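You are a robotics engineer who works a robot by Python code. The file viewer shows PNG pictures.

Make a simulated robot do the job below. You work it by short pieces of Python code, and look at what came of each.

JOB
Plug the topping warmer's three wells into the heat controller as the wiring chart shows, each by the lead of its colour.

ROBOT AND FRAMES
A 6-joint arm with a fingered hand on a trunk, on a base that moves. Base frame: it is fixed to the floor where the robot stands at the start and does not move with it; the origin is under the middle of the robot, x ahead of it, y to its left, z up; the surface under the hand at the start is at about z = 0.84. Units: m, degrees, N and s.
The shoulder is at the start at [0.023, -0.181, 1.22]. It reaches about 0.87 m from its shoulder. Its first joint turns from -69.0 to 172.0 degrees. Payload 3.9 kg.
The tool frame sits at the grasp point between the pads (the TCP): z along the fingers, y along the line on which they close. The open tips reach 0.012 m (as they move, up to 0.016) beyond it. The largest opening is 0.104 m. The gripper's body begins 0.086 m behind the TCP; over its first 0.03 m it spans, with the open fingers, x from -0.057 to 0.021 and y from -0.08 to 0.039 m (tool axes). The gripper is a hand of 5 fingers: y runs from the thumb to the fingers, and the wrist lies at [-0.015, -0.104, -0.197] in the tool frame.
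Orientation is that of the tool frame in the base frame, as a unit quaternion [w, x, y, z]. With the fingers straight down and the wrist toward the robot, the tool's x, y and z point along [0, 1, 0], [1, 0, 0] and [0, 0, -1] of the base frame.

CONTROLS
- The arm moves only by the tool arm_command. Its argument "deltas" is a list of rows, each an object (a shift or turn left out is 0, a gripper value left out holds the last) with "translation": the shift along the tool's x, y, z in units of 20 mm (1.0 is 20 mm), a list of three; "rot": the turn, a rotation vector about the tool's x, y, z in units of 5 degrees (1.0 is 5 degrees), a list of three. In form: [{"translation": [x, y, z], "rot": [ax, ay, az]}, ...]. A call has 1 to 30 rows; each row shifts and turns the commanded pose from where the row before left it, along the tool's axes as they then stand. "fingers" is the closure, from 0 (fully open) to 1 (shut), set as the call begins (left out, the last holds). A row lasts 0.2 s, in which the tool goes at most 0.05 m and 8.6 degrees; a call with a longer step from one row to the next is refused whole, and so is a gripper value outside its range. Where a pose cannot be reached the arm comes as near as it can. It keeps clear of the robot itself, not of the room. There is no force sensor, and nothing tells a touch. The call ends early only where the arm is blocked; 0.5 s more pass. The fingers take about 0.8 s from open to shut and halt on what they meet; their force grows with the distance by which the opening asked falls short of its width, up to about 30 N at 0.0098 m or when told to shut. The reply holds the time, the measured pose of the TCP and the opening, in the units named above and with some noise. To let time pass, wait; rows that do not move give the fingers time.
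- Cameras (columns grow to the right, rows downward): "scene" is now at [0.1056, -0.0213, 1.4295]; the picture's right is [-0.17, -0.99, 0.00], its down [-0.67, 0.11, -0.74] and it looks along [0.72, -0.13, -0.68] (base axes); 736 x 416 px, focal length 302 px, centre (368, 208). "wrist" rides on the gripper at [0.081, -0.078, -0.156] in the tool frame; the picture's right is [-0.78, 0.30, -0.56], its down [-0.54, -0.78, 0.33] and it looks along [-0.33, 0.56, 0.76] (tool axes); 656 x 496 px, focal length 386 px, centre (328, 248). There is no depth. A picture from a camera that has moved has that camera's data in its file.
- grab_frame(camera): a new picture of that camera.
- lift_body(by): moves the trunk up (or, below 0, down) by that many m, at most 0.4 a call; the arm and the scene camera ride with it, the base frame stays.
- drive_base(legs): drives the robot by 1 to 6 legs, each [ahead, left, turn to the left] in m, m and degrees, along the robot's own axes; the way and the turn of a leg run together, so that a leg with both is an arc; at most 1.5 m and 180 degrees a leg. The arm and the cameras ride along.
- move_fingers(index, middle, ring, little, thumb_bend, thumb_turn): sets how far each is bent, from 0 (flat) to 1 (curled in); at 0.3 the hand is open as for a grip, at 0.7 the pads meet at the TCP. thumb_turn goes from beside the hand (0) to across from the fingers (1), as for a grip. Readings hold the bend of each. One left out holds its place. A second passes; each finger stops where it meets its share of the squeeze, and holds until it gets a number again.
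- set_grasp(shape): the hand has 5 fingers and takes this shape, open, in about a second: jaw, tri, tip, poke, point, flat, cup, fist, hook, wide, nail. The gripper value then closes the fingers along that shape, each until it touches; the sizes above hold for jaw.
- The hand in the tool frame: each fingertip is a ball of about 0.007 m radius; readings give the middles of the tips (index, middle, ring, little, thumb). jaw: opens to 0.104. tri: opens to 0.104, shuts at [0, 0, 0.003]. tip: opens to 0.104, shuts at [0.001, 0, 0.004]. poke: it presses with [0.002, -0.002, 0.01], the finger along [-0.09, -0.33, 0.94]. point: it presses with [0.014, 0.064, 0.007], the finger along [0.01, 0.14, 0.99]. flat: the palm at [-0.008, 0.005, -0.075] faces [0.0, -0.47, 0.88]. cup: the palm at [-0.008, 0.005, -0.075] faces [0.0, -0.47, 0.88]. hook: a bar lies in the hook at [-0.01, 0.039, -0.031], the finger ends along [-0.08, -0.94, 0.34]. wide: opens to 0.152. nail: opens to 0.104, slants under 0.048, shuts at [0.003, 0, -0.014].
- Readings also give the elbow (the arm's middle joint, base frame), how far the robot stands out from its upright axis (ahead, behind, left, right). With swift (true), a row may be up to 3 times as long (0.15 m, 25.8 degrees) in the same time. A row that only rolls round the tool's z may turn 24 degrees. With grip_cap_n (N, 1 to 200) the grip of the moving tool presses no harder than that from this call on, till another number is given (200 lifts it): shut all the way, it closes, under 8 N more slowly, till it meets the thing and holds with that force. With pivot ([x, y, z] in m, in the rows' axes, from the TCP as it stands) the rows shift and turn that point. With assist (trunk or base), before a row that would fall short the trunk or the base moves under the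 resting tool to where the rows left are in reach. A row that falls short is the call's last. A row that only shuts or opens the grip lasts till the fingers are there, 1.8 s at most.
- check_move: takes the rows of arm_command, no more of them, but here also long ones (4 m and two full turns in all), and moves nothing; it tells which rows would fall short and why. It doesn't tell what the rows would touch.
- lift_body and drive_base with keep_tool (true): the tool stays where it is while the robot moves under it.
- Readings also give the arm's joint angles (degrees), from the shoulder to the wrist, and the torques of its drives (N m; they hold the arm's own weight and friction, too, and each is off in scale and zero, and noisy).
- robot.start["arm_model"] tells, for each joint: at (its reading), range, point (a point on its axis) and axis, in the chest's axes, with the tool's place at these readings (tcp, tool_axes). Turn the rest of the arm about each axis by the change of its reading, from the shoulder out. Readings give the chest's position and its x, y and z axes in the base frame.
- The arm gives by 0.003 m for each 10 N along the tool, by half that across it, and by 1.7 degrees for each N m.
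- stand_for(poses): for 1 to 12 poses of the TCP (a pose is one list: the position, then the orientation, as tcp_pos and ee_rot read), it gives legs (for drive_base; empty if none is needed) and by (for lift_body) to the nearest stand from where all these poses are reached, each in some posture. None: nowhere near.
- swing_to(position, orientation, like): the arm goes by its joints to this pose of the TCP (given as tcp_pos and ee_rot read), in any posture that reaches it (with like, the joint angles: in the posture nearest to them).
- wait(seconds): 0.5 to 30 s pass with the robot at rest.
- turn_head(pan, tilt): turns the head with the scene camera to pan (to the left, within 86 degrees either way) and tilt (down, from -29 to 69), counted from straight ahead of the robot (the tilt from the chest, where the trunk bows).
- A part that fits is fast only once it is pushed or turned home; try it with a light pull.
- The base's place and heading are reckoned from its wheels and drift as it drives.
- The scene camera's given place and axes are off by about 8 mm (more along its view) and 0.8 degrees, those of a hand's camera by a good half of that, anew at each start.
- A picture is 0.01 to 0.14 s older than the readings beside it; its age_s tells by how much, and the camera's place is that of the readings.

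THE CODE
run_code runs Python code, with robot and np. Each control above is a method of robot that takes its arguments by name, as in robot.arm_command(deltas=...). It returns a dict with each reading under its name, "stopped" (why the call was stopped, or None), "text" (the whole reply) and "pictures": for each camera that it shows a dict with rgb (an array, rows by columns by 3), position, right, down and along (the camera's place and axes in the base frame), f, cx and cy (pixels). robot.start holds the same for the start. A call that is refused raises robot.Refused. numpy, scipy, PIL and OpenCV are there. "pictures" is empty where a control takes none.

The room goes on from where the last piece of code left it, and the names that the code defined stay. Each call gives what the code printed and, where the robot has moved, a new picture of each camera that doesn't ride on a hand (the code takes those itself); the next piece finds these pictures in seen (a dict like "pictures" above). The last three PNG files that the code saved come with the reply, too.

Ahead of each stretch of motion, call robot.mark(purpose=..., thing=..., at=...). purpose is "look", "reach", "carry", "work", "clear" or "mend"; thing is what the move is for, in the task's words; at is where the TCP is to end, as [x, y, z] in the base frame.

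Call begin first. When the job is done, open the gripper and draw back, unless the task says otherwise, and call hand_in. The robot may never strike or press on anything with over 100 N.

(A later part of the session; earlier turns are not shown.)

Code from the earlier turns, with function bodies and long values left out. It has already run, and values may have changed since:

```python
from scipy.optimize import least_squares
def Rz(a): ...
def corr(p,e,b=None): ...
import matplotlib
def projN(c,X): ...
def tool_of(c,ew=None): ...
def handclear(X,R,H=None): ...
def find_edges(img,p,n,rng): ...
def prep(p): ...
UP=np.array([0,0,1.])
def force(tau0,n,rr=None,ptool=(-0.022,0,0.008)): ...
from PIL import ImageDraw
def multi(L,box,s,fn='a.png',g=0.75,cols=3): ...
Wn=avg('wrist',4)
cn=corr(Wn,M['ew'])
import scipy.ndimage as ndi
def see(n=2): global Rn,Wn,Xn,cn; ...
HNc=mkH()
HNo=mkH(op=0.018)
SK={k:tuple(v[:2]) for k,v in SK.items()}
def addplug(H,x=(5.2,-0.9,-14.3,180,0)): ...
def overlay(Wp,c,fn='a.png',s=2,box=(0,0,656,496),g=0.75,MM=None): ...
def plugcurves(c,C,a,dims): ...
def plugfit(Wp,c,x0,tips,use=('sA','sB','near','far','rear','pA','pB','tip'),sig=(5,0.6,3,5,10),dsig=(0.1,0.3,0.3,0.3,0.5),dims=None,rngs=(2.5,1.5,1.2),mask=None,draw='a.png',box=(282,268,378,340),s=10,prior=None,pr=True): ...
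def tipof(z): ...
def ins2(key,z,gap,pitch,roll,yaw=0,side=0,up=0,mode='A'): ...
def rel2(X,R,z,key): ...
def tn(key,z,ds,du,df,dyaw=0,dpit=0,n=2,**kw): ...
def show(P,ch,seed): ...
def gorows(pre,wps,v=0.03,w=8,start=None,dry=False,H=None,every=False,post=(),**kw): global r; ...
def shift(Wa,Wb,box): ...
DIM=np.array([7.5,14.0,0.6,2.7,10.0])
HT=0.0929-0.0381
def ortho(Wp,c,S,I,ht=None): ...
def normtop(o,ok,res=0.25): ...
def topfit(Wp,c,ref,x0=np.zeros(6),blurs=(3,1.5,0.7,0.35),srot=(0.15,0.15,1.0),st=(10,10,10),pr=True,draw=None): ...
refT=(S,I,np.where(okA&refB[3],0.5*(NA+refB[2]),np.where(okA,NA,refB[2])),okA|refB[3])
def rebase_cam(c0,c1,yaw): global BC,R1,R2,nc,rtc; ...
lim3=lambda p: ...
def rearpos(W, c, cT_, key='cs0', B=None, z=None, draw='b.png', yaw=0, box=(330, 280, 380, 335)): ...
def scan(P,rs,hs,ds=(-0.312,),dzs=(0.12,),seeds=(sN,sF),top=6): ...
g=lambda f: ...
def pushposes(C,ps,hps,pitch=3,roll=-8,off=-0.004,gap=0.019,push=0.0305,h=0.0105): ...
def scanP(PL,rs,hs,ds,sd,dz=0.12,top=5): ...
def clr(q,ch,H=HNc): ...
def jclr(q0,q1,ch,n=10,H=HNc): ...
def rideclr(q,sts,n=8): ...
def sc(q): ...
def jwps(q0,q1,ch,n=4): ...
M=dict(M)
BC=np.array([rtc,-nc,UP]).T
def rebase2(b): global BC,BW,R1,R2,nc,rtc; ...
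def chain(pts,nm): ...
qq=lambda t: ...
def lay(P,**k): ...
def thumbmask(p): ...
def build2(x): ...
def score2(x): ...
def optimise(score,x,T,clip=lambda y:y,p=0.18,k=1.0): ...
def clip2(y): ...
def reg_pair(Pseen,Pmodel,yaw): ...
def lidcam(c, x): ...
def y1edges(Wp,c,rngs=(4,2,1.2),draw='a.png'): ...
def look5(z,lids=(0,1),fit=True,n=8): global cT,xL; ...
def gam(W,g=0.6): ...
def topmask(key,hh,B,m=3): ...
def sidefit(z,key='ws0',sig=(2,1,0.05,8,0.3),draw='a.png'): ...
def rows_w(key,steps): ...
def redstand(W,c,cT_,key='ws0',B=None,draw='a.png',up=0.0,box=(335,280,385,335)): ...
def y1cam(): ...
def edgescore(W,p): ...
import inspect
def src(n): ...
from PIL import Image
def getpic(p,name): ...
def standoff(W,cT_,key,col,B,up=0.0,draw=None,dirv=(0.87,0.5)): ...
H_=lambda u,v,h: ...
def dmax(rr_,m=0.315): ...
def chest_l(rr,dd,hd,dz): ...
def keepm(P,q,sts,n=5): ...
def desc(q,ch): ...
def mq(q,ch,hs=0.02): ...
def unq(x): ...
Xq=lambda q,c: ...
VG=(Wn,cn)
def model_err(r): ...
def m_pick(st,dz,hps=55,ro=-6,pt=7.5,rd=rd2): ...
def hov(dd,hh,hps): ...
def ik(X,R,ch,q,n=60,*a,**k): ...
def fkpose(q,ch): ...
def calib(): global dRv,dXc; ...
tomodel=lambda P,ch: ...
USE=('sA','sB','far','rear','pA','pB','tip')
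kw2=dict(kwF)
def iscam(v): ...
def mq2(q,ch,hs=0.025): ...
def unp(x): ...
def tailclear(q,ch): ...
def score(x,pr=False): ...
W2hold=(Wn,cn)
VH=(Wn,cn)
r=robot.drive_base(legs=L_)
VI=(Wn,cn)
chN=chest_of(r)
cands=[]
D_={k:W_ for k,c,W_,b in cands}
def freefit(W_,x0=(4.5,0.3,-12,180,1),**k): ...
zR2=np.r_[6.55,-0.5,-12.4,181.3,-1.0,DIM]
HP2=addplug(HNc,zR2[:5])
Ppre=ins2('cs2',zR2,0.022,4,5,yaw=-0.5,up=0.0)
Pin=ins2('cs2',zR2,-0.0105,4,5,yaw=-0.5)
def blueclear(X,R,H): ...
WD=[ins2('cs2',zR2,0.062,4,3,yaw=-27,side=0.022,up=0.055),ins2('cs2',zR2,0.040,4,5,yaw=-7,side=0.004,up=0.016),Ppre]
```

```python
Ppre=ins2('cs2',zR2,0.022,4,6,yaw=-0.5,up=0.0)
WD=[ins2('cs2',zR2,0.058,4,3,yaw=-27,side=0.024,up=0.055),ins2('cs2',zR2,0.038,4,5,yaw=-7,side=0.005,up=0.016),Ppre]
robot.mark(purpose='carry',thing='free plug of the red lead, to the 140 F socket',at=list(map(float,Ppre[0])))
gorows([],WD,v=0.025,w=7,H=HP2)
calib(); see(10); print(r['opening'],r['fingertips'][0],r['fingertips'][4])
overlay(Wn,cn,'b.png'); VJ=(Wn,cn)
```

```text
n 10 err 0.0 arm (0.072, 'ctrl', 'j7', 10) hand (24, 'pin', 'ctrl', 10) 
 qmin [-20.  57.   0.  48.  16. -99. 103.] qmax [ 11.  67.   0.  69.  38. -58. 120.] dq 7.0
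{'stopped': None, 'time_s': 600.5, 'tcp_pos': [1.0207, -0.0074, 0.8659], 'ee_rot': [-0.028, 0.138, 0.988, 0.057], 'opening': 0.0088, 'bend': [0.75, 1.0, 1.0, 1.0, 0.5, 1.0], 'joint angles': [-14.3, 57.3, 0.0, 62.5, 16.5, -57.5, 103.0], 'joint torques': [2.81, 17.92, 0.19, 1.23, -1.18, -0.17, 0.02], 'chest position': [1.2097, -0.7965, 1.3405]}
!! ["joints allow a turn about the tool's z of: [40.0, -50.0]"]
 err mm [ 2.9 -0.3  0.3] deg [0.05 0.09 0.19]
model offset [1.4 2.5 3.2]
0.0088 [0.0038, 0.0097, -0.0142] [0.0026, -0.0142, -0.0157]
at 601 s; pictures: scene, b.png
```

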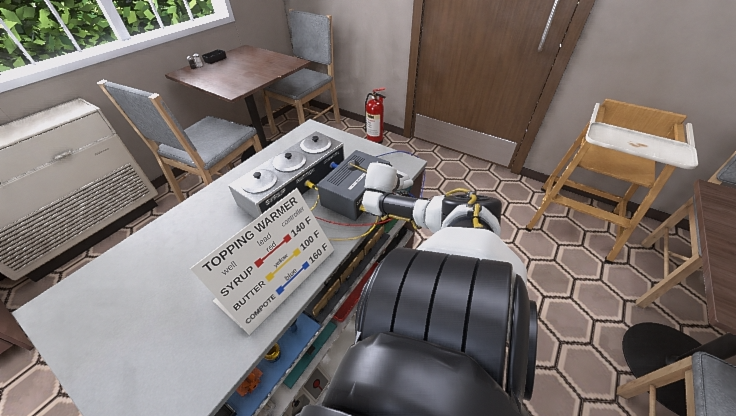

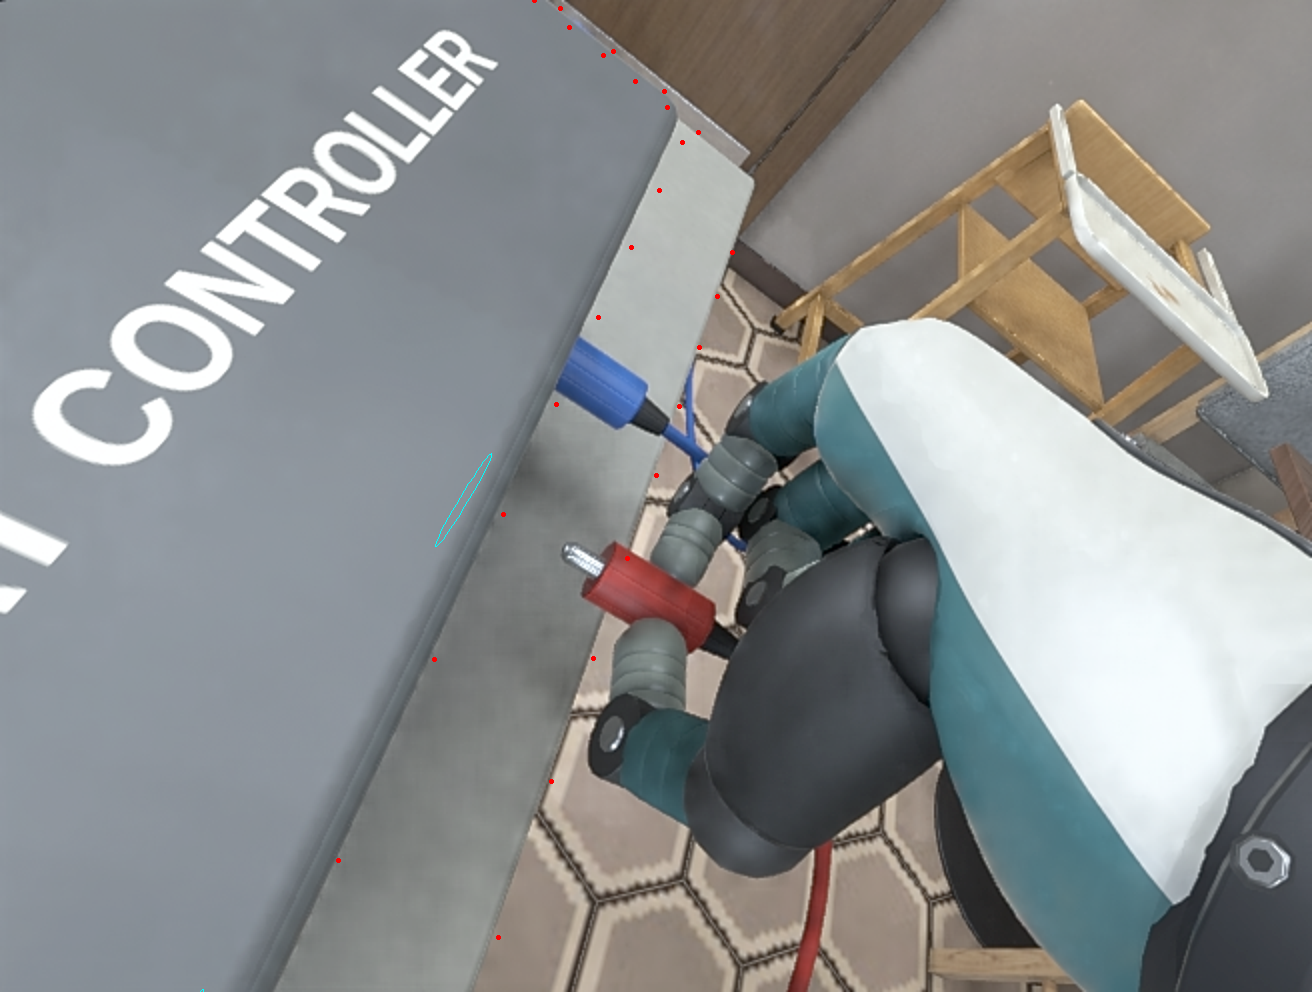

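```python
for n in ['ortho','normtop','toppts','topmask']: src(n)
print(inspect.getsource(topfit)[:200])
S_,I_,T_,ok_=refT; print(S_.shape,S_.min(),S_.max(),I_.min(),I_.max(),HT)
Image.fromarray(np.clip(128+127*T_*ok_,0,255).astype(np.uint8)[::-1]).resize((S_.shape[1]*2,S_.shape[0]*2)).save('a.png')
Sx,Ix=np.meshgrid(np.arange(-45,200,0.25),np.arange(-5,140,0.25))
ims=[]
for V in (VG,VH,VJ):
    o,ok=ortho(V[0],V[1],Sx,Ix); ims.append(np.clip(o*ok,0,255).astype(np.uint8)[::-1])
Image.fromarray(np.vstack(ims)).save('b.png')
```

```text
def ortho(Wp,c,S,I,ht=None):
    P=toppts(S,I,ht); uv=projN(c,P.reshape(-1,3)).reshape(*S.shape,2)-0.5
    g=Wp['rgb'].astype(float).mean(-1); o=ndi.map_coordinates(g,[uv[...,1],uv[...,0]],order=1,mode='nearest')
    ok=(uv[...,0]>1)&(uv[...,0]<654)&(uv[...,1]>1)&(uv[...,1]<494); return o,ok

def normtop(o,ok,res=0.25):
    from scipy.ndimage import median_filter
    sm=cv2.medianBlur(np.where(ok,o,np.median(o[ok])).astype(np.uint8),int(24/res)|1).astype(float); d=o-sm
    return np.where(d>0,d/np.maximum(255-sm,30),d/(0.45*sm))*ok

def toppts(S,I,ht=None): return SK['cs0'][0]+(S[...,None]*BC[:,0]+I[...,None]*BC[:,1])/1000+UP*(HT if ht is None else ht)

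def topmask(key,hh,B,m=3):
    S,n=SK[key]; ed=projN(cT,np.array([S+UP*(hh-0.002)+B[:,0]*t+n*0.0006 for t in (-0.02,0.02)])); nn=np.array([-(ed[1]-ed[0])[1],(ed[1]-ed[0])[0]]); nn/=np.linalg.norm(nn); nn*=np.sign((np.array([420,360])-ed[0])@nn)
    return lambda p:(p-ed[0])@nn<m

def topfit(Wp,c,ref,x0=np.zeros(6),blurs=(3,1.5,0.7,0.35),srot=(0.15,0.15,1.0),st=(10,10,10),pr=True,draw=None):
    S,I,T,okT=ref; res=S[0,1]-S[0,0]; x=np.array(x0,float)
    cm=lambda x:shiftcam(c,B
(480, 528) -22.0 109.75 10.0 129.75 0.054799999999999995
at 601 s; pictures: a.png, b.png
```

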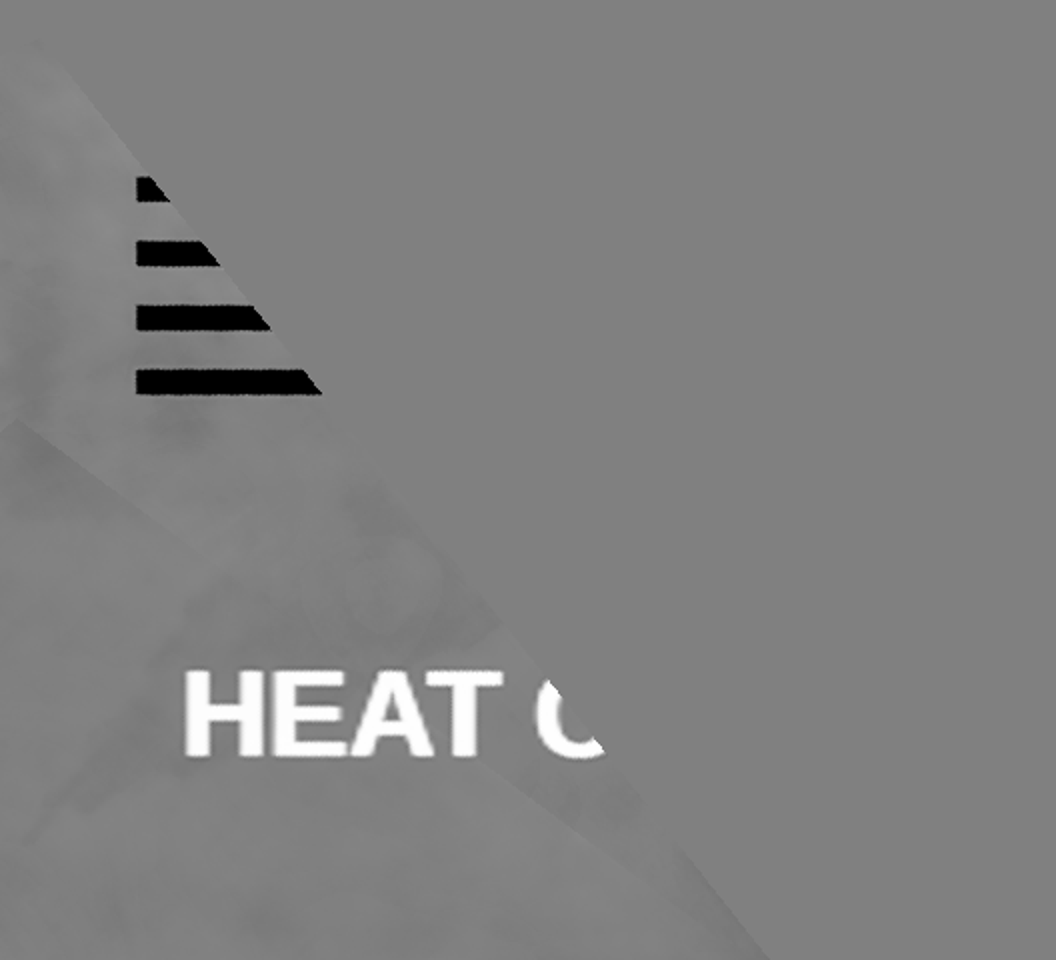

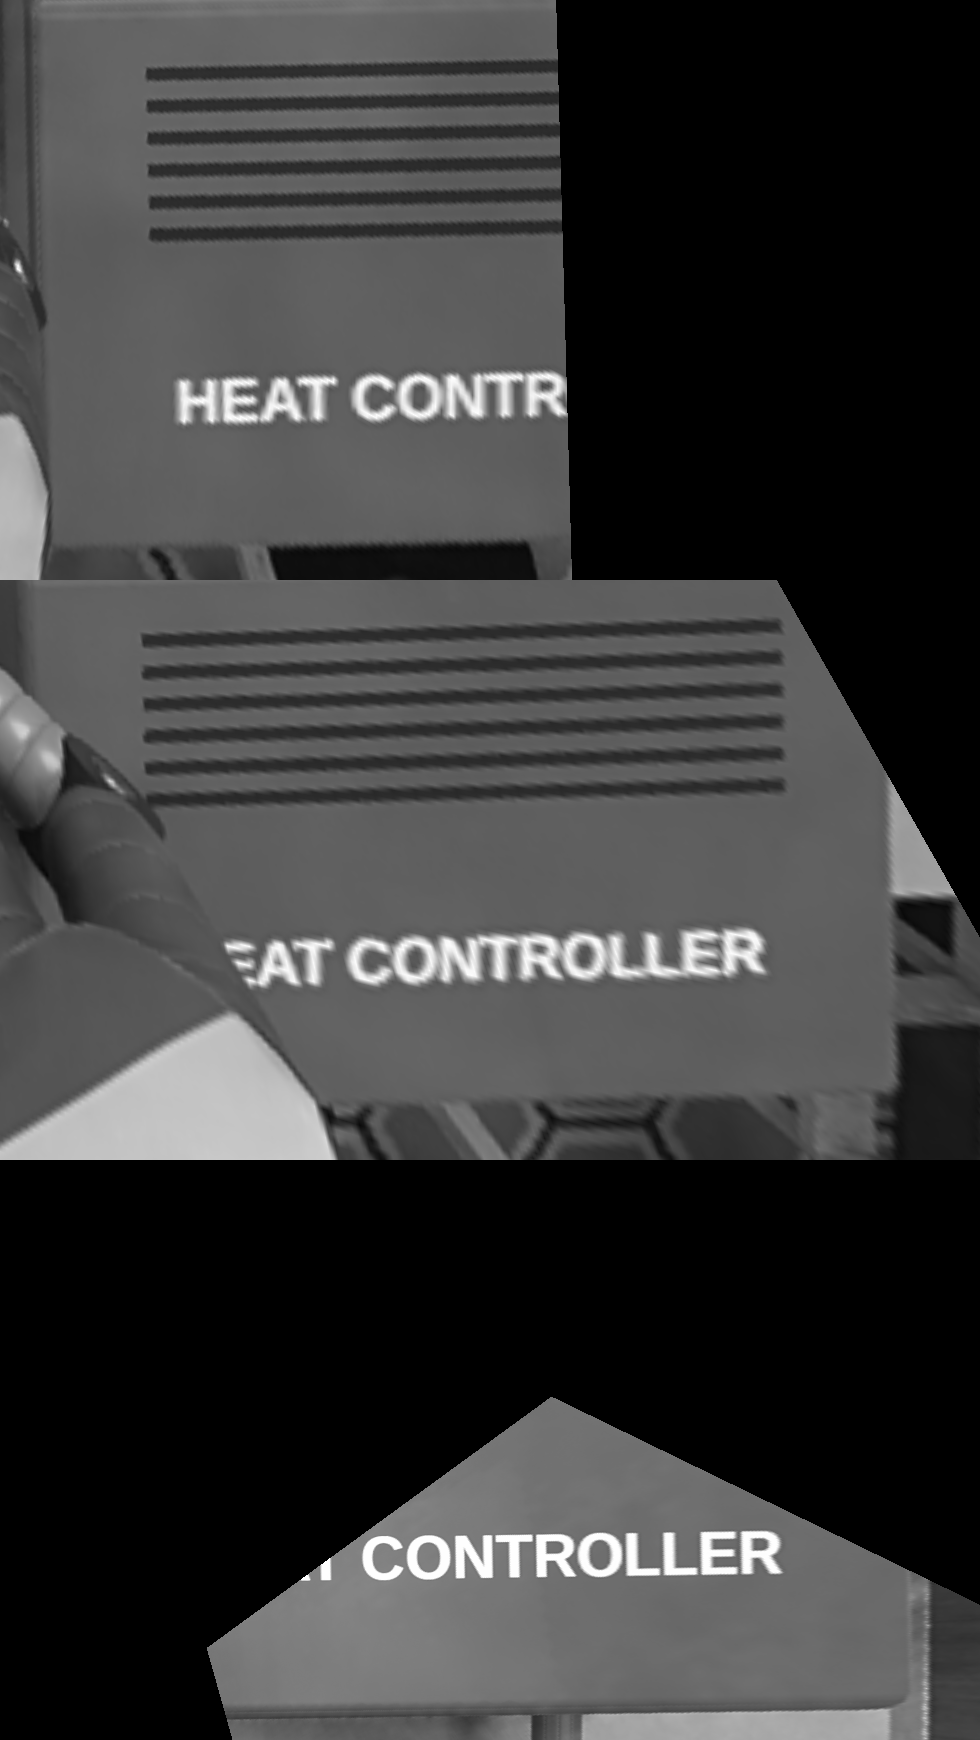

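```python
Sx,Ix=np.meshgrid(np.arange(-22,172,0.25),np.arange(10,135,0.25))
T0=np.zeros_like(Sx); ok0=np.zeros(Sx.shape,bool)
T0[:480,:528]=T_*ok_; ok0[:480,:528]=ok_
# vent rows from the reference map
col=T_[:,int((-3.5+22)/0.25)]; rows_=np.where((col<-0.5)&ok_[:,int((-3.5+22)/0.25)])[0]; grp=np.split(rows_,np.where(np.diff(rows_)>1)[0]+1); print([(I_[g_[0],0]-0.125,I_[g_[-1],0]+0.125) for g_ in grp])
rw=T_[grp[0][len(grp[0])//2]]; print('vent start',S_[0,np.where(rw<-0.5)[0][0]]-0.125, rw.min())
i0=np.mean([I_[g_,0].mean()-8*k for k,g_ in enumerate(grp)]); print(i0)
V_=np.zeros_like(Sx)
for k in range(6): V_-=np.clip((1.5-np.abs(Ix-i0-8*k))/0.25+0.5,0,1)*np.clip((80-np.abs(Sx-75))/0.25+0.5,0,1)
T1=np.where(Ix>70,V_*1.1,T0); ok1=np.where(Ix>70,True,ok0)
handH=Ix<(-1.45*(Sx-22)+42)
xH,cH_=topfit(VH[0],VH[1],(Sx,Ix,T1,ok1&~handH),x0=np.r_[3,-3,0,0,0,-1.3],draw='a.png')
xG,cG_=topfit(VG[0],VG[1],(Sx,Ix,T1,ok1&(Sx<90)),x0=np.r_[2,0,0,0,0,-1.0])
oH,okH=ortho(VH[0],cH_,Sx,Ix); NH=normtop(oH,okH); oG,okG=ortho(VG[0],cG_,Sx,Ix); NG=normtop(oG,okG)
def prof(N): 
    p=N[(Ix[:,0]>34)&(Ix[:,0]<47)].mean(0); return p
import matplotlib; matplotlib.use('Agg'); import matplotlib.pyplot as plt
```

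```text
[(np.float64(80.625), np.float64(83.625)), (np.float64(88.625), np.float64(91.625)), (np.float64(96.625), np.float64(99.625)), (np.float64(104.625), np.float64(107.875))]
vent start -5.125 -1.3161393249401774
82.15625
topfit [ 8.37  0.69  1.27  0.1   0.09 -1.43] sd [0.27 0.2  0.45 0.06 0.05 0.05] gain 1.09 n 2595 rms 0.111
topfit [ 6.16  1.   -0.11  0.16 -0.02 -1.14] sd [0.35 0.13 0.45 0.08 0.06 0.05] gain 1.02 n 2521 rms 0.076
Traceback (most recent call last):
  File "code505", line 17, in <module>
    import matplotlib; matplotlib.use('Agg'); import matplotlib.pyplot as plt
    ^^^^^^^^^^^^^^^^^
ModuleNotFoundError: No module named 'matplotlib'
at 601 s; pictures: a.png
```

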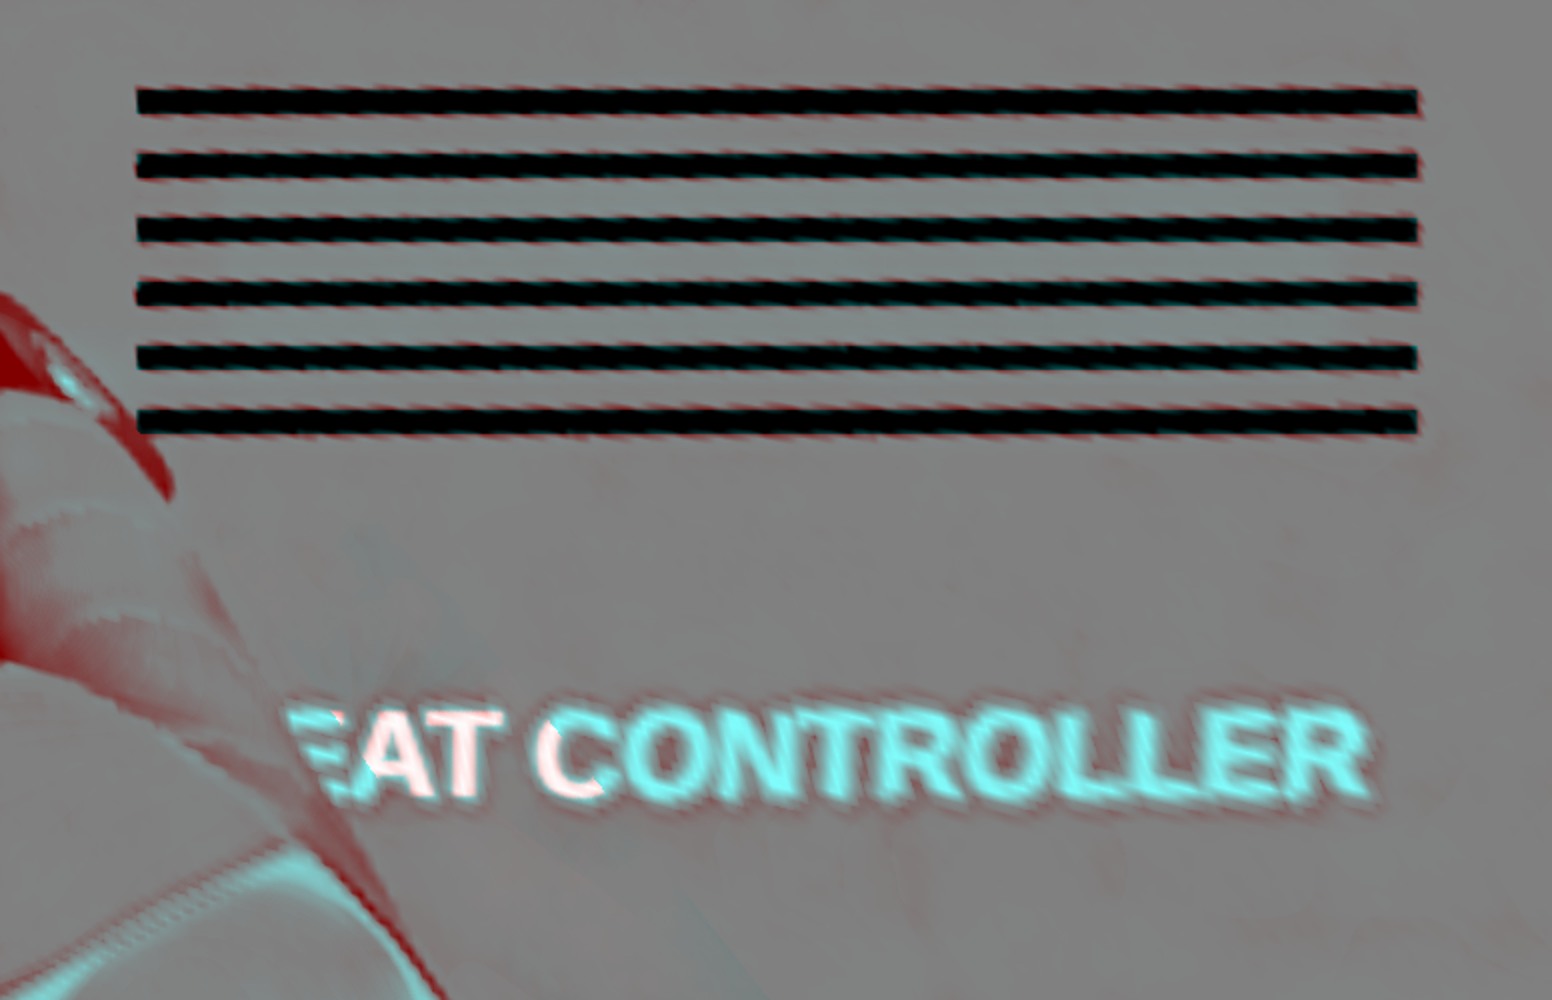

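```python
txt=(Ix>24)&(Ix<56)&(Sx>28)&(Sx<162)
refX=(Sx,Ix,np.clip(NH,0,1.2)*txt,txt)
xT,cT=topfit(Wn,cn,refX,x0=np.r_[2,-1,0,0,0,-0.8],blurs=(3,1.5,0.8),draw='b.png')
o=rel2(*tool_of(cT),zR2,'cs2')
print('cam rel cs2',BC.T@(cT['position']-SK['cs2'][0])*1000)
def seatfit(W,c,key,col,B,x0=(0,0,0),free=(0,1),draw='a.png',hh=None,rngs=(4,2,1.2),m=4):
    # x = side, in, up of a seated plug (mm); two of them free
    im=prep(W); S,n=SK[key]; x=np.array(x0,float); dm=np.r_[7.35,DIM[1:]]
    cur=lambda x,yw:plugcurves(c,S+n*0.014+B@x/1000,Rz(yw)@(-n),dm)
    ed=projN(c,np.array([S+UP*((HT if hh is None else hh)-0.002)+B[:,0]*t+n*0.0006 for t in (-0.02,0.02)])); nn=np.array([-(ed[1]-ed[0])[1],(ed[1]-ed[0])[0]]); nn/=np.linalg.norm(nn); nn*=np.sign((projN(c,(S+n*0.1)[None])[0]-ed[0])@nn); yw=0
    for rg in rngs:
        E=[]
        for k in ('sA','sB','rear'):
            p=projN(c,cur(x,yw)[k]); t=np.gradient(p,axis=0); t/=np.linalg.norm(t,axis=1)[:,None]; n_=np.c_[-t[:,1],t[:,0]]; q,st=find_edges(im,p,n_,rg)
            E.append((k,(st>6)&((p-ed[0])@nn>m)&(p[:,1]>4)&(p[:,1]<492)&(p[:,0]>4),q,n_))
        def un(y): x_=x.copy(); x_[list(free)]=y[:2]; return x_,y[2]
        s=least_squares(lambda y:np.r_[np.concatenate([((projN(c,cur(*un(y))[k])-q)*n_).sum(1)[ok]/0.4 for k,ok,q,n_ in E]),y[2]/1.5],np.r_[x[list(free)],yw]+1e-3,loss='soft_l1'); x,yw=un(s.x)
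    print(key,'seated plug side %.2f in %.2f up %.2f'%tuple(x),'yaw %.1f'%yw,[(k,int(ok.sum())) for k,ok,q,n_ in E],'rms %.2f'%(0.4*np.sqrt(np.mean(s.fun**2))))
    if draw:
        u=projN(c,(S+n*0.02)[None])[0].astype(int); box=(u[0]-40,u[1]-35,u[0]+40,u[1]+35); sc=11
        I_=Image.fromarray((255*(W['rgb']/255.)**0.7).astype(np.uint8)).crop(box).resize((80*sc,70*sc),Image.BICUBIC); d=ImageDraw.Draw(I_); o=np.array(box[:2])
        for k,ok,q,n_ in E:
            d.line([tuple(v) for v in (projN(c,cur(x,yw)[k])-o)*sc],fill='white')
            for a,b in (q[ok]-o)*sc: d.ellipse((a-3,b-3,a+3,b+3),outline='red')
        I_.save(draw)
    return x
seatfit(Wn,cT,'cs3','blue',BC,free=(0,1)); seatfit(Wn,cT,'cs3','blue',BC,free=(2,1),draw=None)
```

```text
topfit [-0.39  1.21 -0.88 -0.06  0.01 -0.8 ] sd [0.08 0.26 0.31 0.16 0.1  0.06] gain 0.84 n 2747 rms 0.053
pin tip: side 1.3 up -1.2 gap 24.8 | yaw 0.6 pitch(up) 5.0
cam rel cs2 [-91.8306  14.4134 135.7892]
cs3 seated plug side -1.10 in 0.05 up 0.00 yaw -0.5 [('sA', 16), ('sB', 14), ('rear', 19)] rms 0.25
cs3 seated plug side 0.00 in -0.30 up -1.04 yaw -0.7 [('sA', 16), ('sB', 14), ('rear', 19)] rms 0.21
at 601 s; pictures: b.png, a.png
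```

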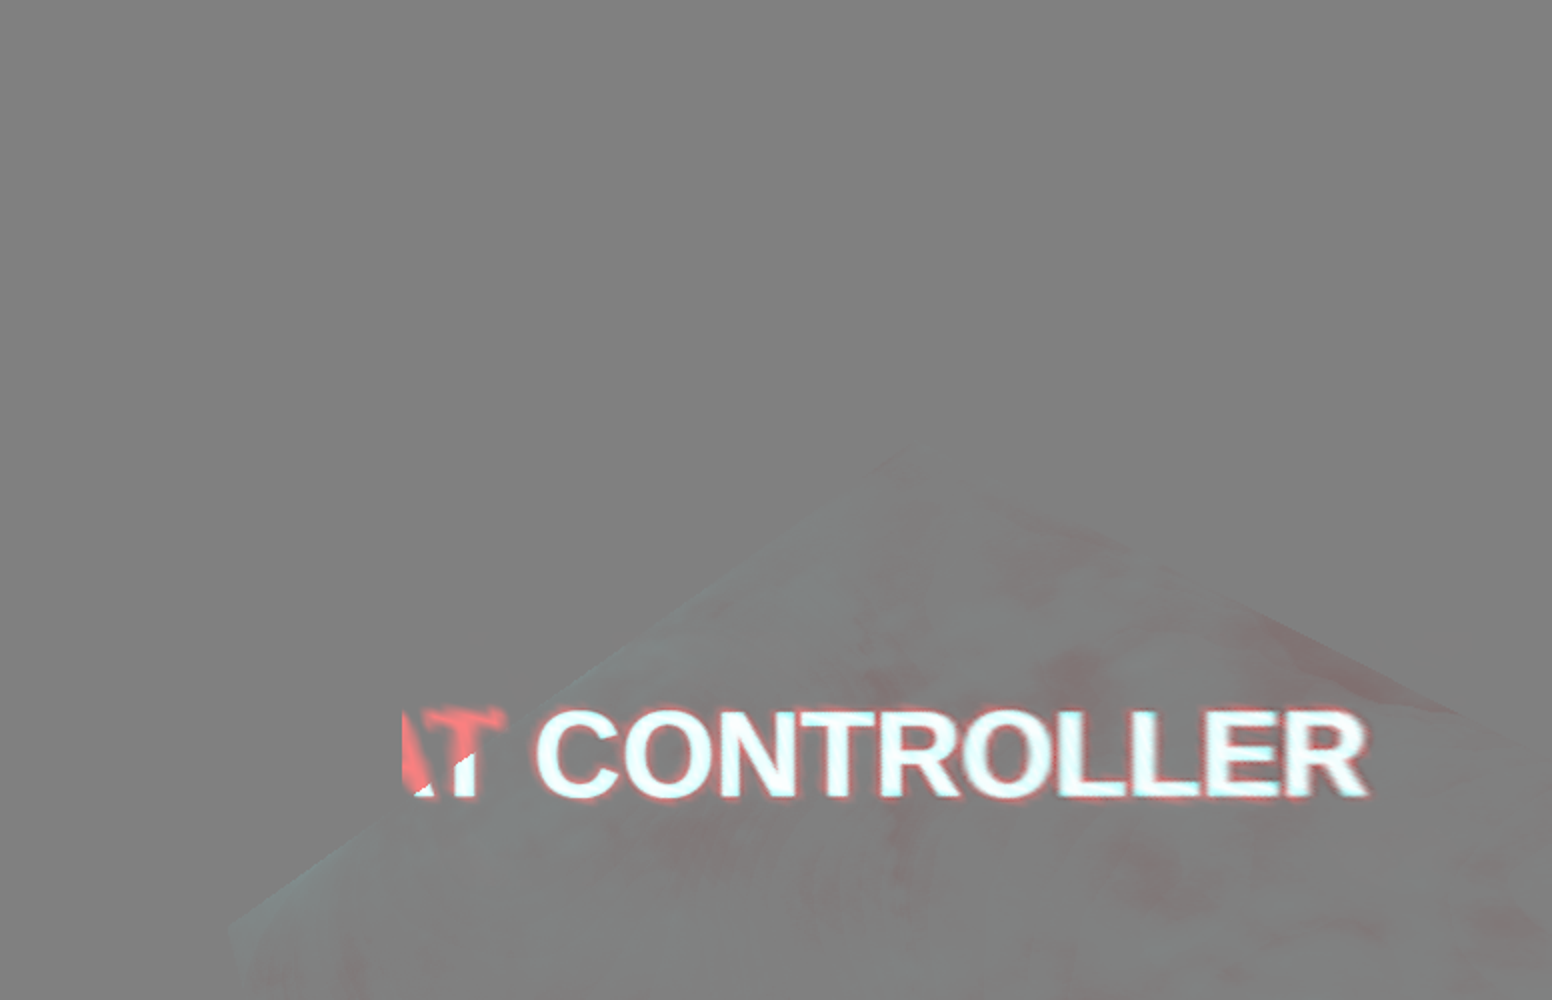

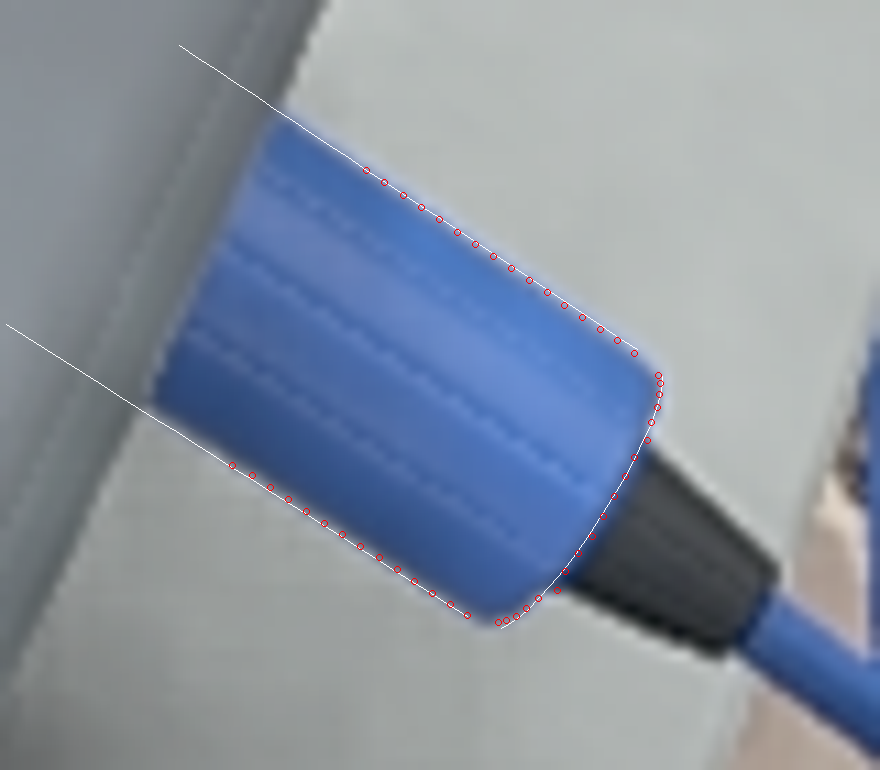

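```python
oJ,okJ=ortho(Wn,cT,Sx,Ix); NJ=normtop(oJ,okJ); refY=(Sx,Ix,np.clip(NJ,0,1.2)*txt,txt&ndi.binary_erosion(okJ,iterations=4))
cTJ=cT; Wref=Wn
z_a=plugfit(Wn,cn,[6.5,-0.5,-12.4,181,-1],r['fingertips'],use=USE,**{**kw2,'sig':(9,9,0.02,8,10),'dsig':[0.3,0.005,0.005,0.005,0.005]})
rel2(*tool_of(cT),z_a,'cs2')
z_b=freefit(Wn,x0=(6,0,-12,181,-1)); rel2(*tool_of(cT),z_b,'cs2')
print(shift(VI[0],Wn,(300,280,345,305)))
multi([VI[0],Wn],(274,262,378,340),7,'b.png',g=0.7)
```

```text
x [  6.77  -0.49 -12.4  181.1    0.57] dims [ 7.25 14.    0.6   2.7  10.  ] sd [0.05 0.04 0.02 0.48 0.78] rms 0.22 tip [ 30.8  -1.  -12.2]
pin tip: side 1.5 up -1.8 gap 24.6 | yaw 0.2 pitch(up) 3.5
x [  5.9    0.44 -10.55 179.58   2.6 ] dims [ 7.5 14.   0.6  2.7 10. ] sd [0.2  0.23 0.39 0.63 1.08] rms 0.28 tip [29.9  0.6 -9.5]
pin tip: side 3.3 up -4.4 gap 25.3 | yaw -1.5 pitch(up) 1.6
(array([-0.03, -0.76], dtype=float32), 0.807)
at 601 s; pictures: a.png, b.png
```

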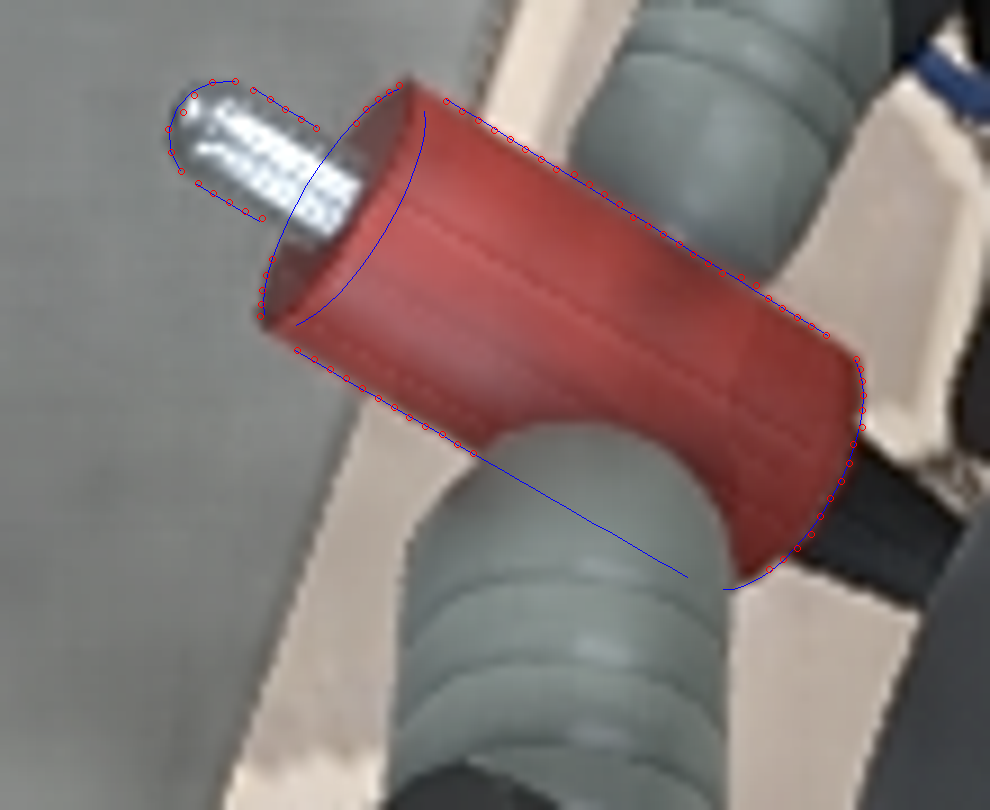

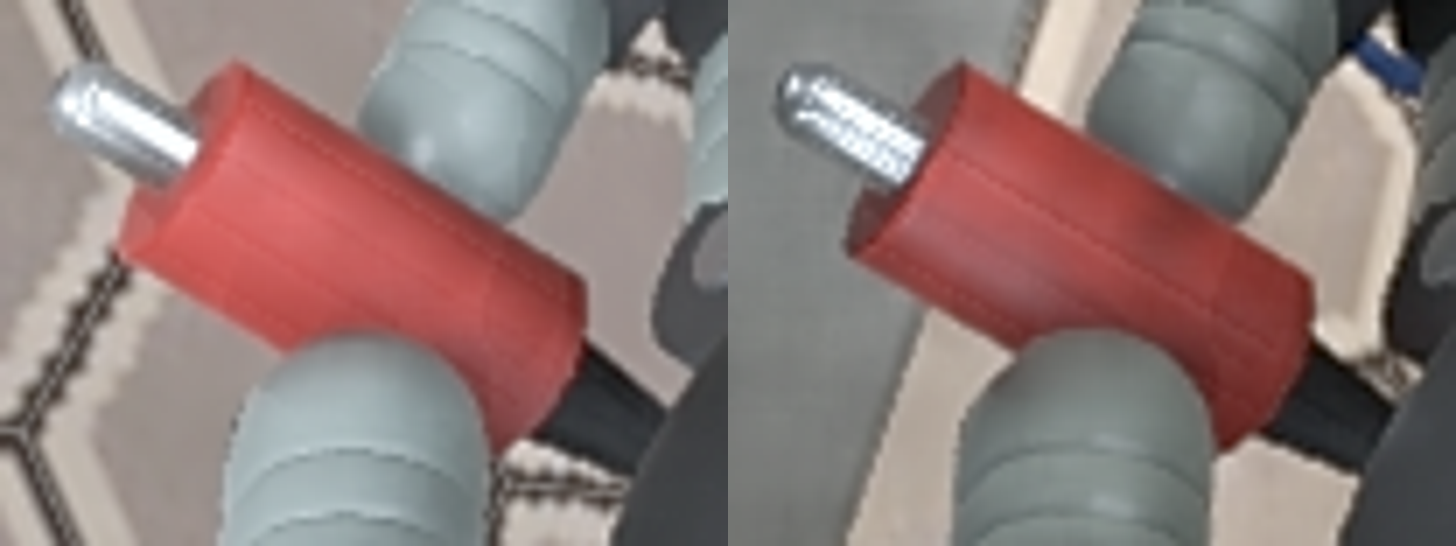

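```python
def fit3(W_,x0,draw=None,zs=9,use=USE+('near',)):
    c=corr(W_,M['ew']); kk=dict(kw2); kk.update(draw=draw,dims=np.r_[7.35,14,0.05,2.7,10],dsig=[0.3,0.005,0.005,0.005,0.4],sig=(9,9,zs,8,10),rngs=(3,2,1.5,1.2))
    return plugfit(W_,c,list(x0),r['fingertips'],use=use,**kk)
print('Wred'); fit3(D_['Wred'],(4.9,-0.4,-13.6,181,5),'b.png')
print('VR1'); fit3(D_['VR1'],(4.9,-0.4,-13.6,178,5))
print('VC'); fit3(D_['VC'],(4.5,-0.4,-13.6,181,3))
print('W2hold'); fit3(W2hold[0],(6.3,-0.9,-13.6,182,5))
print('VI'); fit3(VI[0],(7.2,-1.1,-13.6,180,5))
print('now'); z3=fit3(Wn,(7.3,-1.1,-13.6,180,5),'a.png'); rel2(*tool_of(cT),z3,'cs2')
print('z held'); 
fit3(D_['Wred'],(4.9,-0.4,-13.6,181,5),zs=0.02); z4=fit3(Wn,(7.3,-1.1,-13.6,180,5),zs=0.02); rel2(*tool_of(cT),z4,'cs2')
```

```text
Wred
x [  4.16   0.53 -11.84 180.72   5.49] dims [ 7.4  14.    0.05  2.7   9.5 ] sd [0.25 0.26 0.48 0.27 0.42] rms 0.23 tip [27.5  0.2 -9.6]
VR1
x [  5.15   0.27 -12.09 175.89   3.72] dims [ 7.32 14.    0.05  2.7   9.55] sd [0.25 0.28 0.5  0.29 0.38] rms 0.26 tip [ 28.6   2.  -10.6]
VC
x [  2.69   1.54 -10.02 178.45  -0.15] dims [ 7.62 14.    0.05  2.7   9.16] sd [0.38 0.39 0.72 0.38 0.45] rms 0.30 tip [ 25.8   2.2 -10.1]
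W2hold
x [  5.33   0.42 -11.14 181.29   6.6 ] dims [ 7.3  14.    0.05  2.7   9.53] sd [0.24 0.26 0.47 0.28 0.43] rms 0.26 tip [28.7 -0.1 -8.4]
VI
x [  6.3    0.11 -11.26 178.23   4.43] dims [ 7.26 14.    0.05  2.7   9.27] sd [0.23 0.26 0.47 0.31 0.44] rms 0.26 tip [29.5  0.8 -9.5]
now
x [  6.32   0.16 -11.11 177.7    6.32] dims [ 7.3  14.    0.05  2.7   9.37] sd [0.22 0.25 0.45 0.28 0.39] rms 0.17 tip [29.5  1.1 -8.5]
pin tip: side 3.9 up -5.3 gap 25.6 | yaw -3.8 pitch(up) -1.9
z held
x [  5.06  -0.43 -13.6  181.29   4.57] dims [ 7.27 14.    0.05  2.7   9.28] sd [0.05 0.04 0.02 0.22 0.38] rms 0.26 tip [ 28.3  -1.  -11.7]
x [  7.53  -1.2  -13.6  178.47   5.15] dims [ 7.12 14.    0.05  2.7   9.03] sd [0.06 0.04 0.02 0.28 0.4 ] rms 0.25 tip [ 30.5  -0.6 -11.5]
pin tip: side 1.9 up -2.4 gap 24.8 | yaw -2.9 pitch(up) -0.8
at 601 s; pictures: b.png, a.png
```

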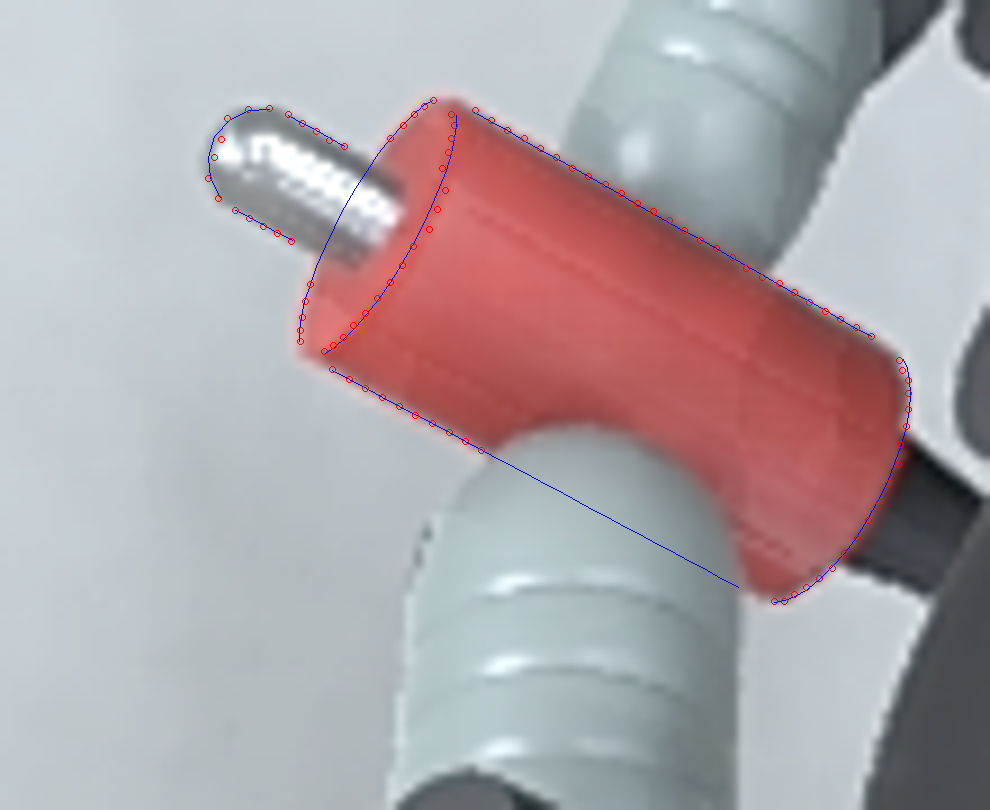

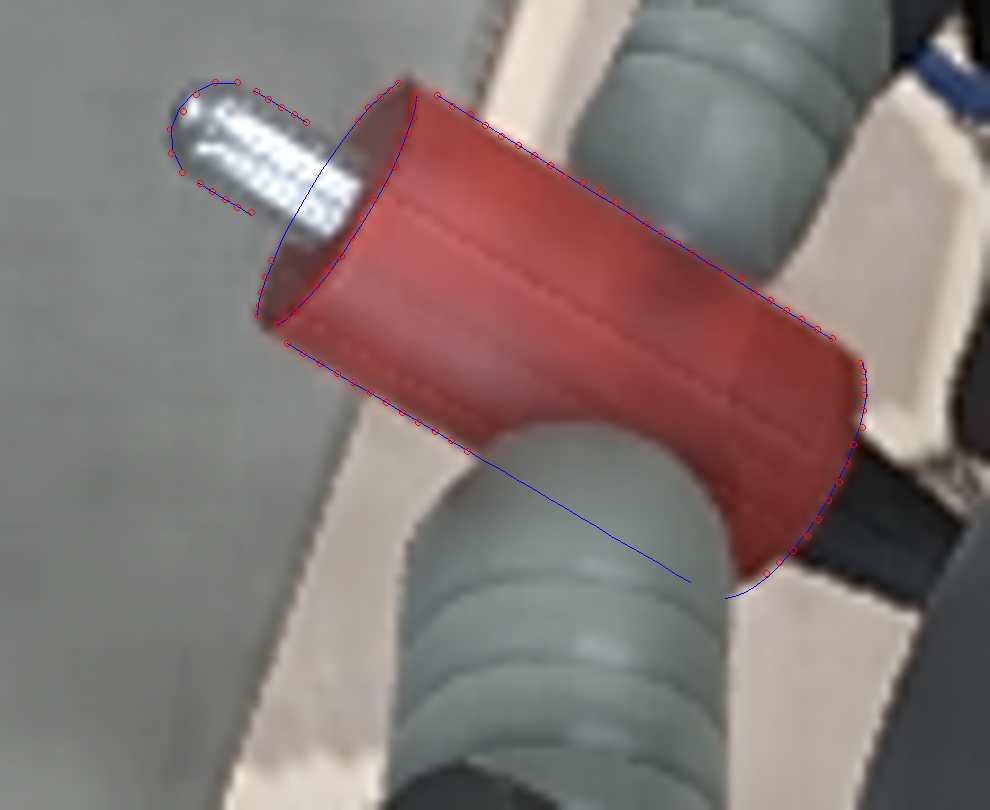

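```python
rebase_cam(cn,cT,xT[5])
xT,cT=topfit(Wn,cn,refY,x0=np.r_[0,0,xT[2],0,0,0],blurs=(2,1,0.5,0.35))
zR2=np.r_[6.2,-0.8,-12.4,178.5,4.0,DIM]; print(tipof(zR2)*1000)
o=rel2(*tool_of(cT),zR2,'cs2')*1000
def lookC(z=None,n=6):
    global xT,cT
    see(n); xT,cT=topfit(Wn,cn,refY,x0=xT,blurs=(2,1,0.5,0.35)); o=rel2(*tool_of(cT),zR2 if z is None else z,'cs2')*1000
    print('rear shift',shift(Wref,Wn,(342,296,366,330)),'thumb',shift(Wref,Wn,(305,312,345,350)),'q',r['joint angles'])
    multi([Wref,Wn],(274,256,384,346),7,'a.png',g=0.7); return o
robot.mark(purpose='work',thing='red plug into the 140 F socket',at=list(map(float,ins2('cs2',zR2,-0.0105,6,6,yaw=2)[0])))
tn('cs2',zR2,-o[0],-1.1-o[1],o[2]-6,dyaw=2,dpit=1.5,n=4)
o=lookC()
```

```text
topfit [ 0.01 -0.05 -0.91 -0.03  0.    0.  ] sd [0.03 0.17 0.16 0.12 0.05 0.03] gain 0.96 n 2764 rms 0.015
[ 30.1333  -0.1733 -10.7258]
pin tip: side 2.4 up -3.3 gap 25.1 | yaw -2.7 pitch(up) 0.3
601.7 None 0.0088 [3.17, 17.78, 0.14, 1.62, -1.15, 0.09, 0.02] [0.0038, 0.0097, -0.0142] [0.0026, -0.0142, -0.0157] []
topfit [-0.14  1.02 -1.54 -0.07 -0.07 -0.16] sd [0.03 0.2  0.17 0.13 0.05 0.02] gain 0.97 n 2764 rms 0.017
pin tip: side 0.4 up -0.8 gap 4.7 | yaw -0.8 pitch(up) 1.7
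rear shift (array([-0.27,  0.2 ], dtype=float32), 0.933) thumb (array([-0.03, -0.31], dtype=float32), 0.572) q [-9.4, 55.6, 0.0, 59.5, 14.6, -55.5, 99.4]
at 602 s; pictures: scene, a.png
```

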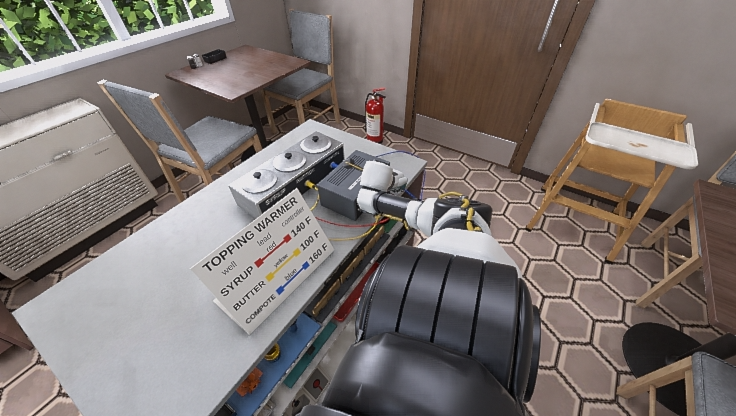

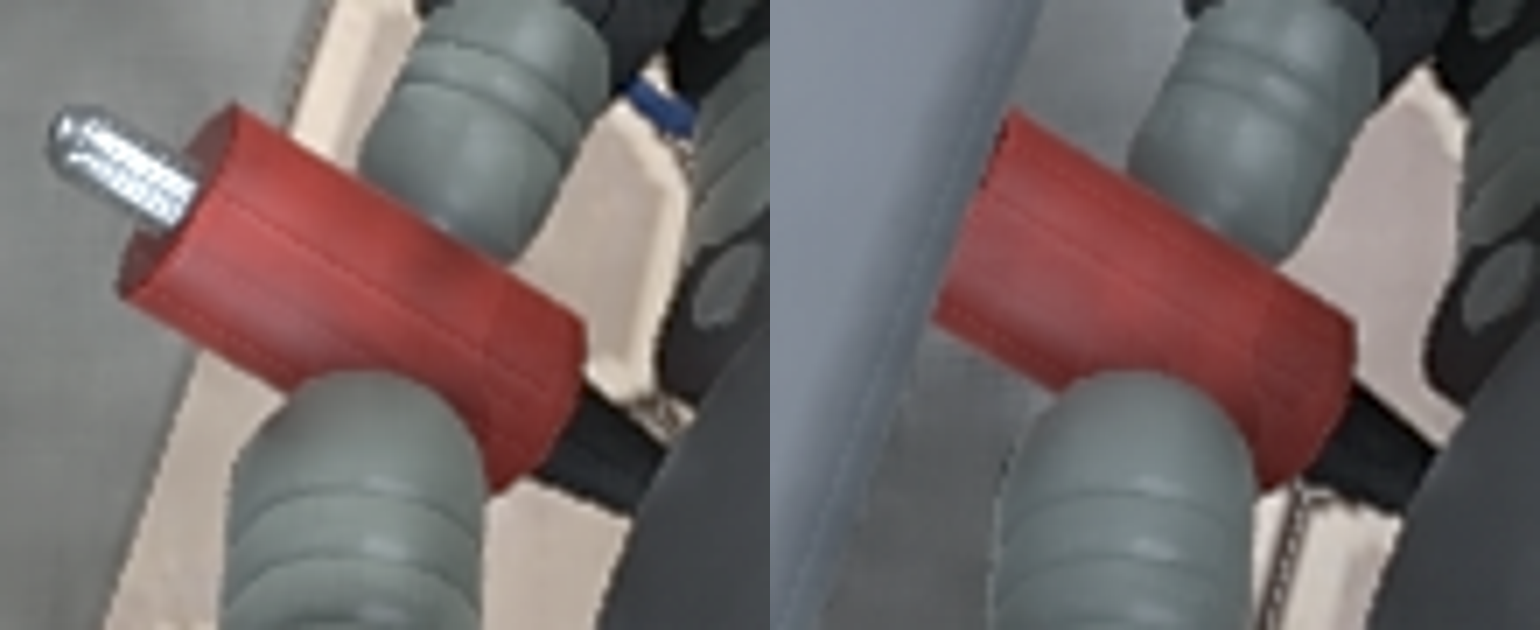

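```python
tau0=np.array(r['joint torques']); nC=SK['cs2'][1]; Wref=Wn; xT0=xT.copy()
r=robot.arm_command(deltas=rows_w('cs2',[(-0.4,-0.3,3.0),(0,0,2.2),(0,0,1.8)]))
print(r['time_s'],r['stopped'],r['opening'],r['joint torques'],r['fingertips'][0],r['fingertips'][4])
force(tau0,nC,ptool=(0.028,0,-0.013)); o=lookC()
```

```text
602.8 None 0.0088 [5.17, 17.51, 0.27, 2.26, -1.34, 0.7, 0.02] [0.0038, 0.0097, -0.0142] [0.0026, -0.0142, -0.0157]
hand pushes: in 3.0 right 0.5 up -0.5 N sd [1.  1.4 1.4]
topfit [-0.48 -1.38 -0.24 -0.04  0.03 -0.  ] sd [0.03 0.19 0.16 0.12 0.05 0.02] gain 1.03 n 2764 rms 0.020
pin tip: side -0.3 up -1.0 gap -1.0 | yaw -0.8 pitch(up) 1.8
rear shift (array([0.32, 0.61], dtype=float32), 0.949) thumb (array([0.07, 1.21], dtype=float32), 0.82) q [-6.6, 54.4, 0.0, 57.6, 13.3, -55.6, 97.8]
at 603 s; pictures: scene, a.png
```

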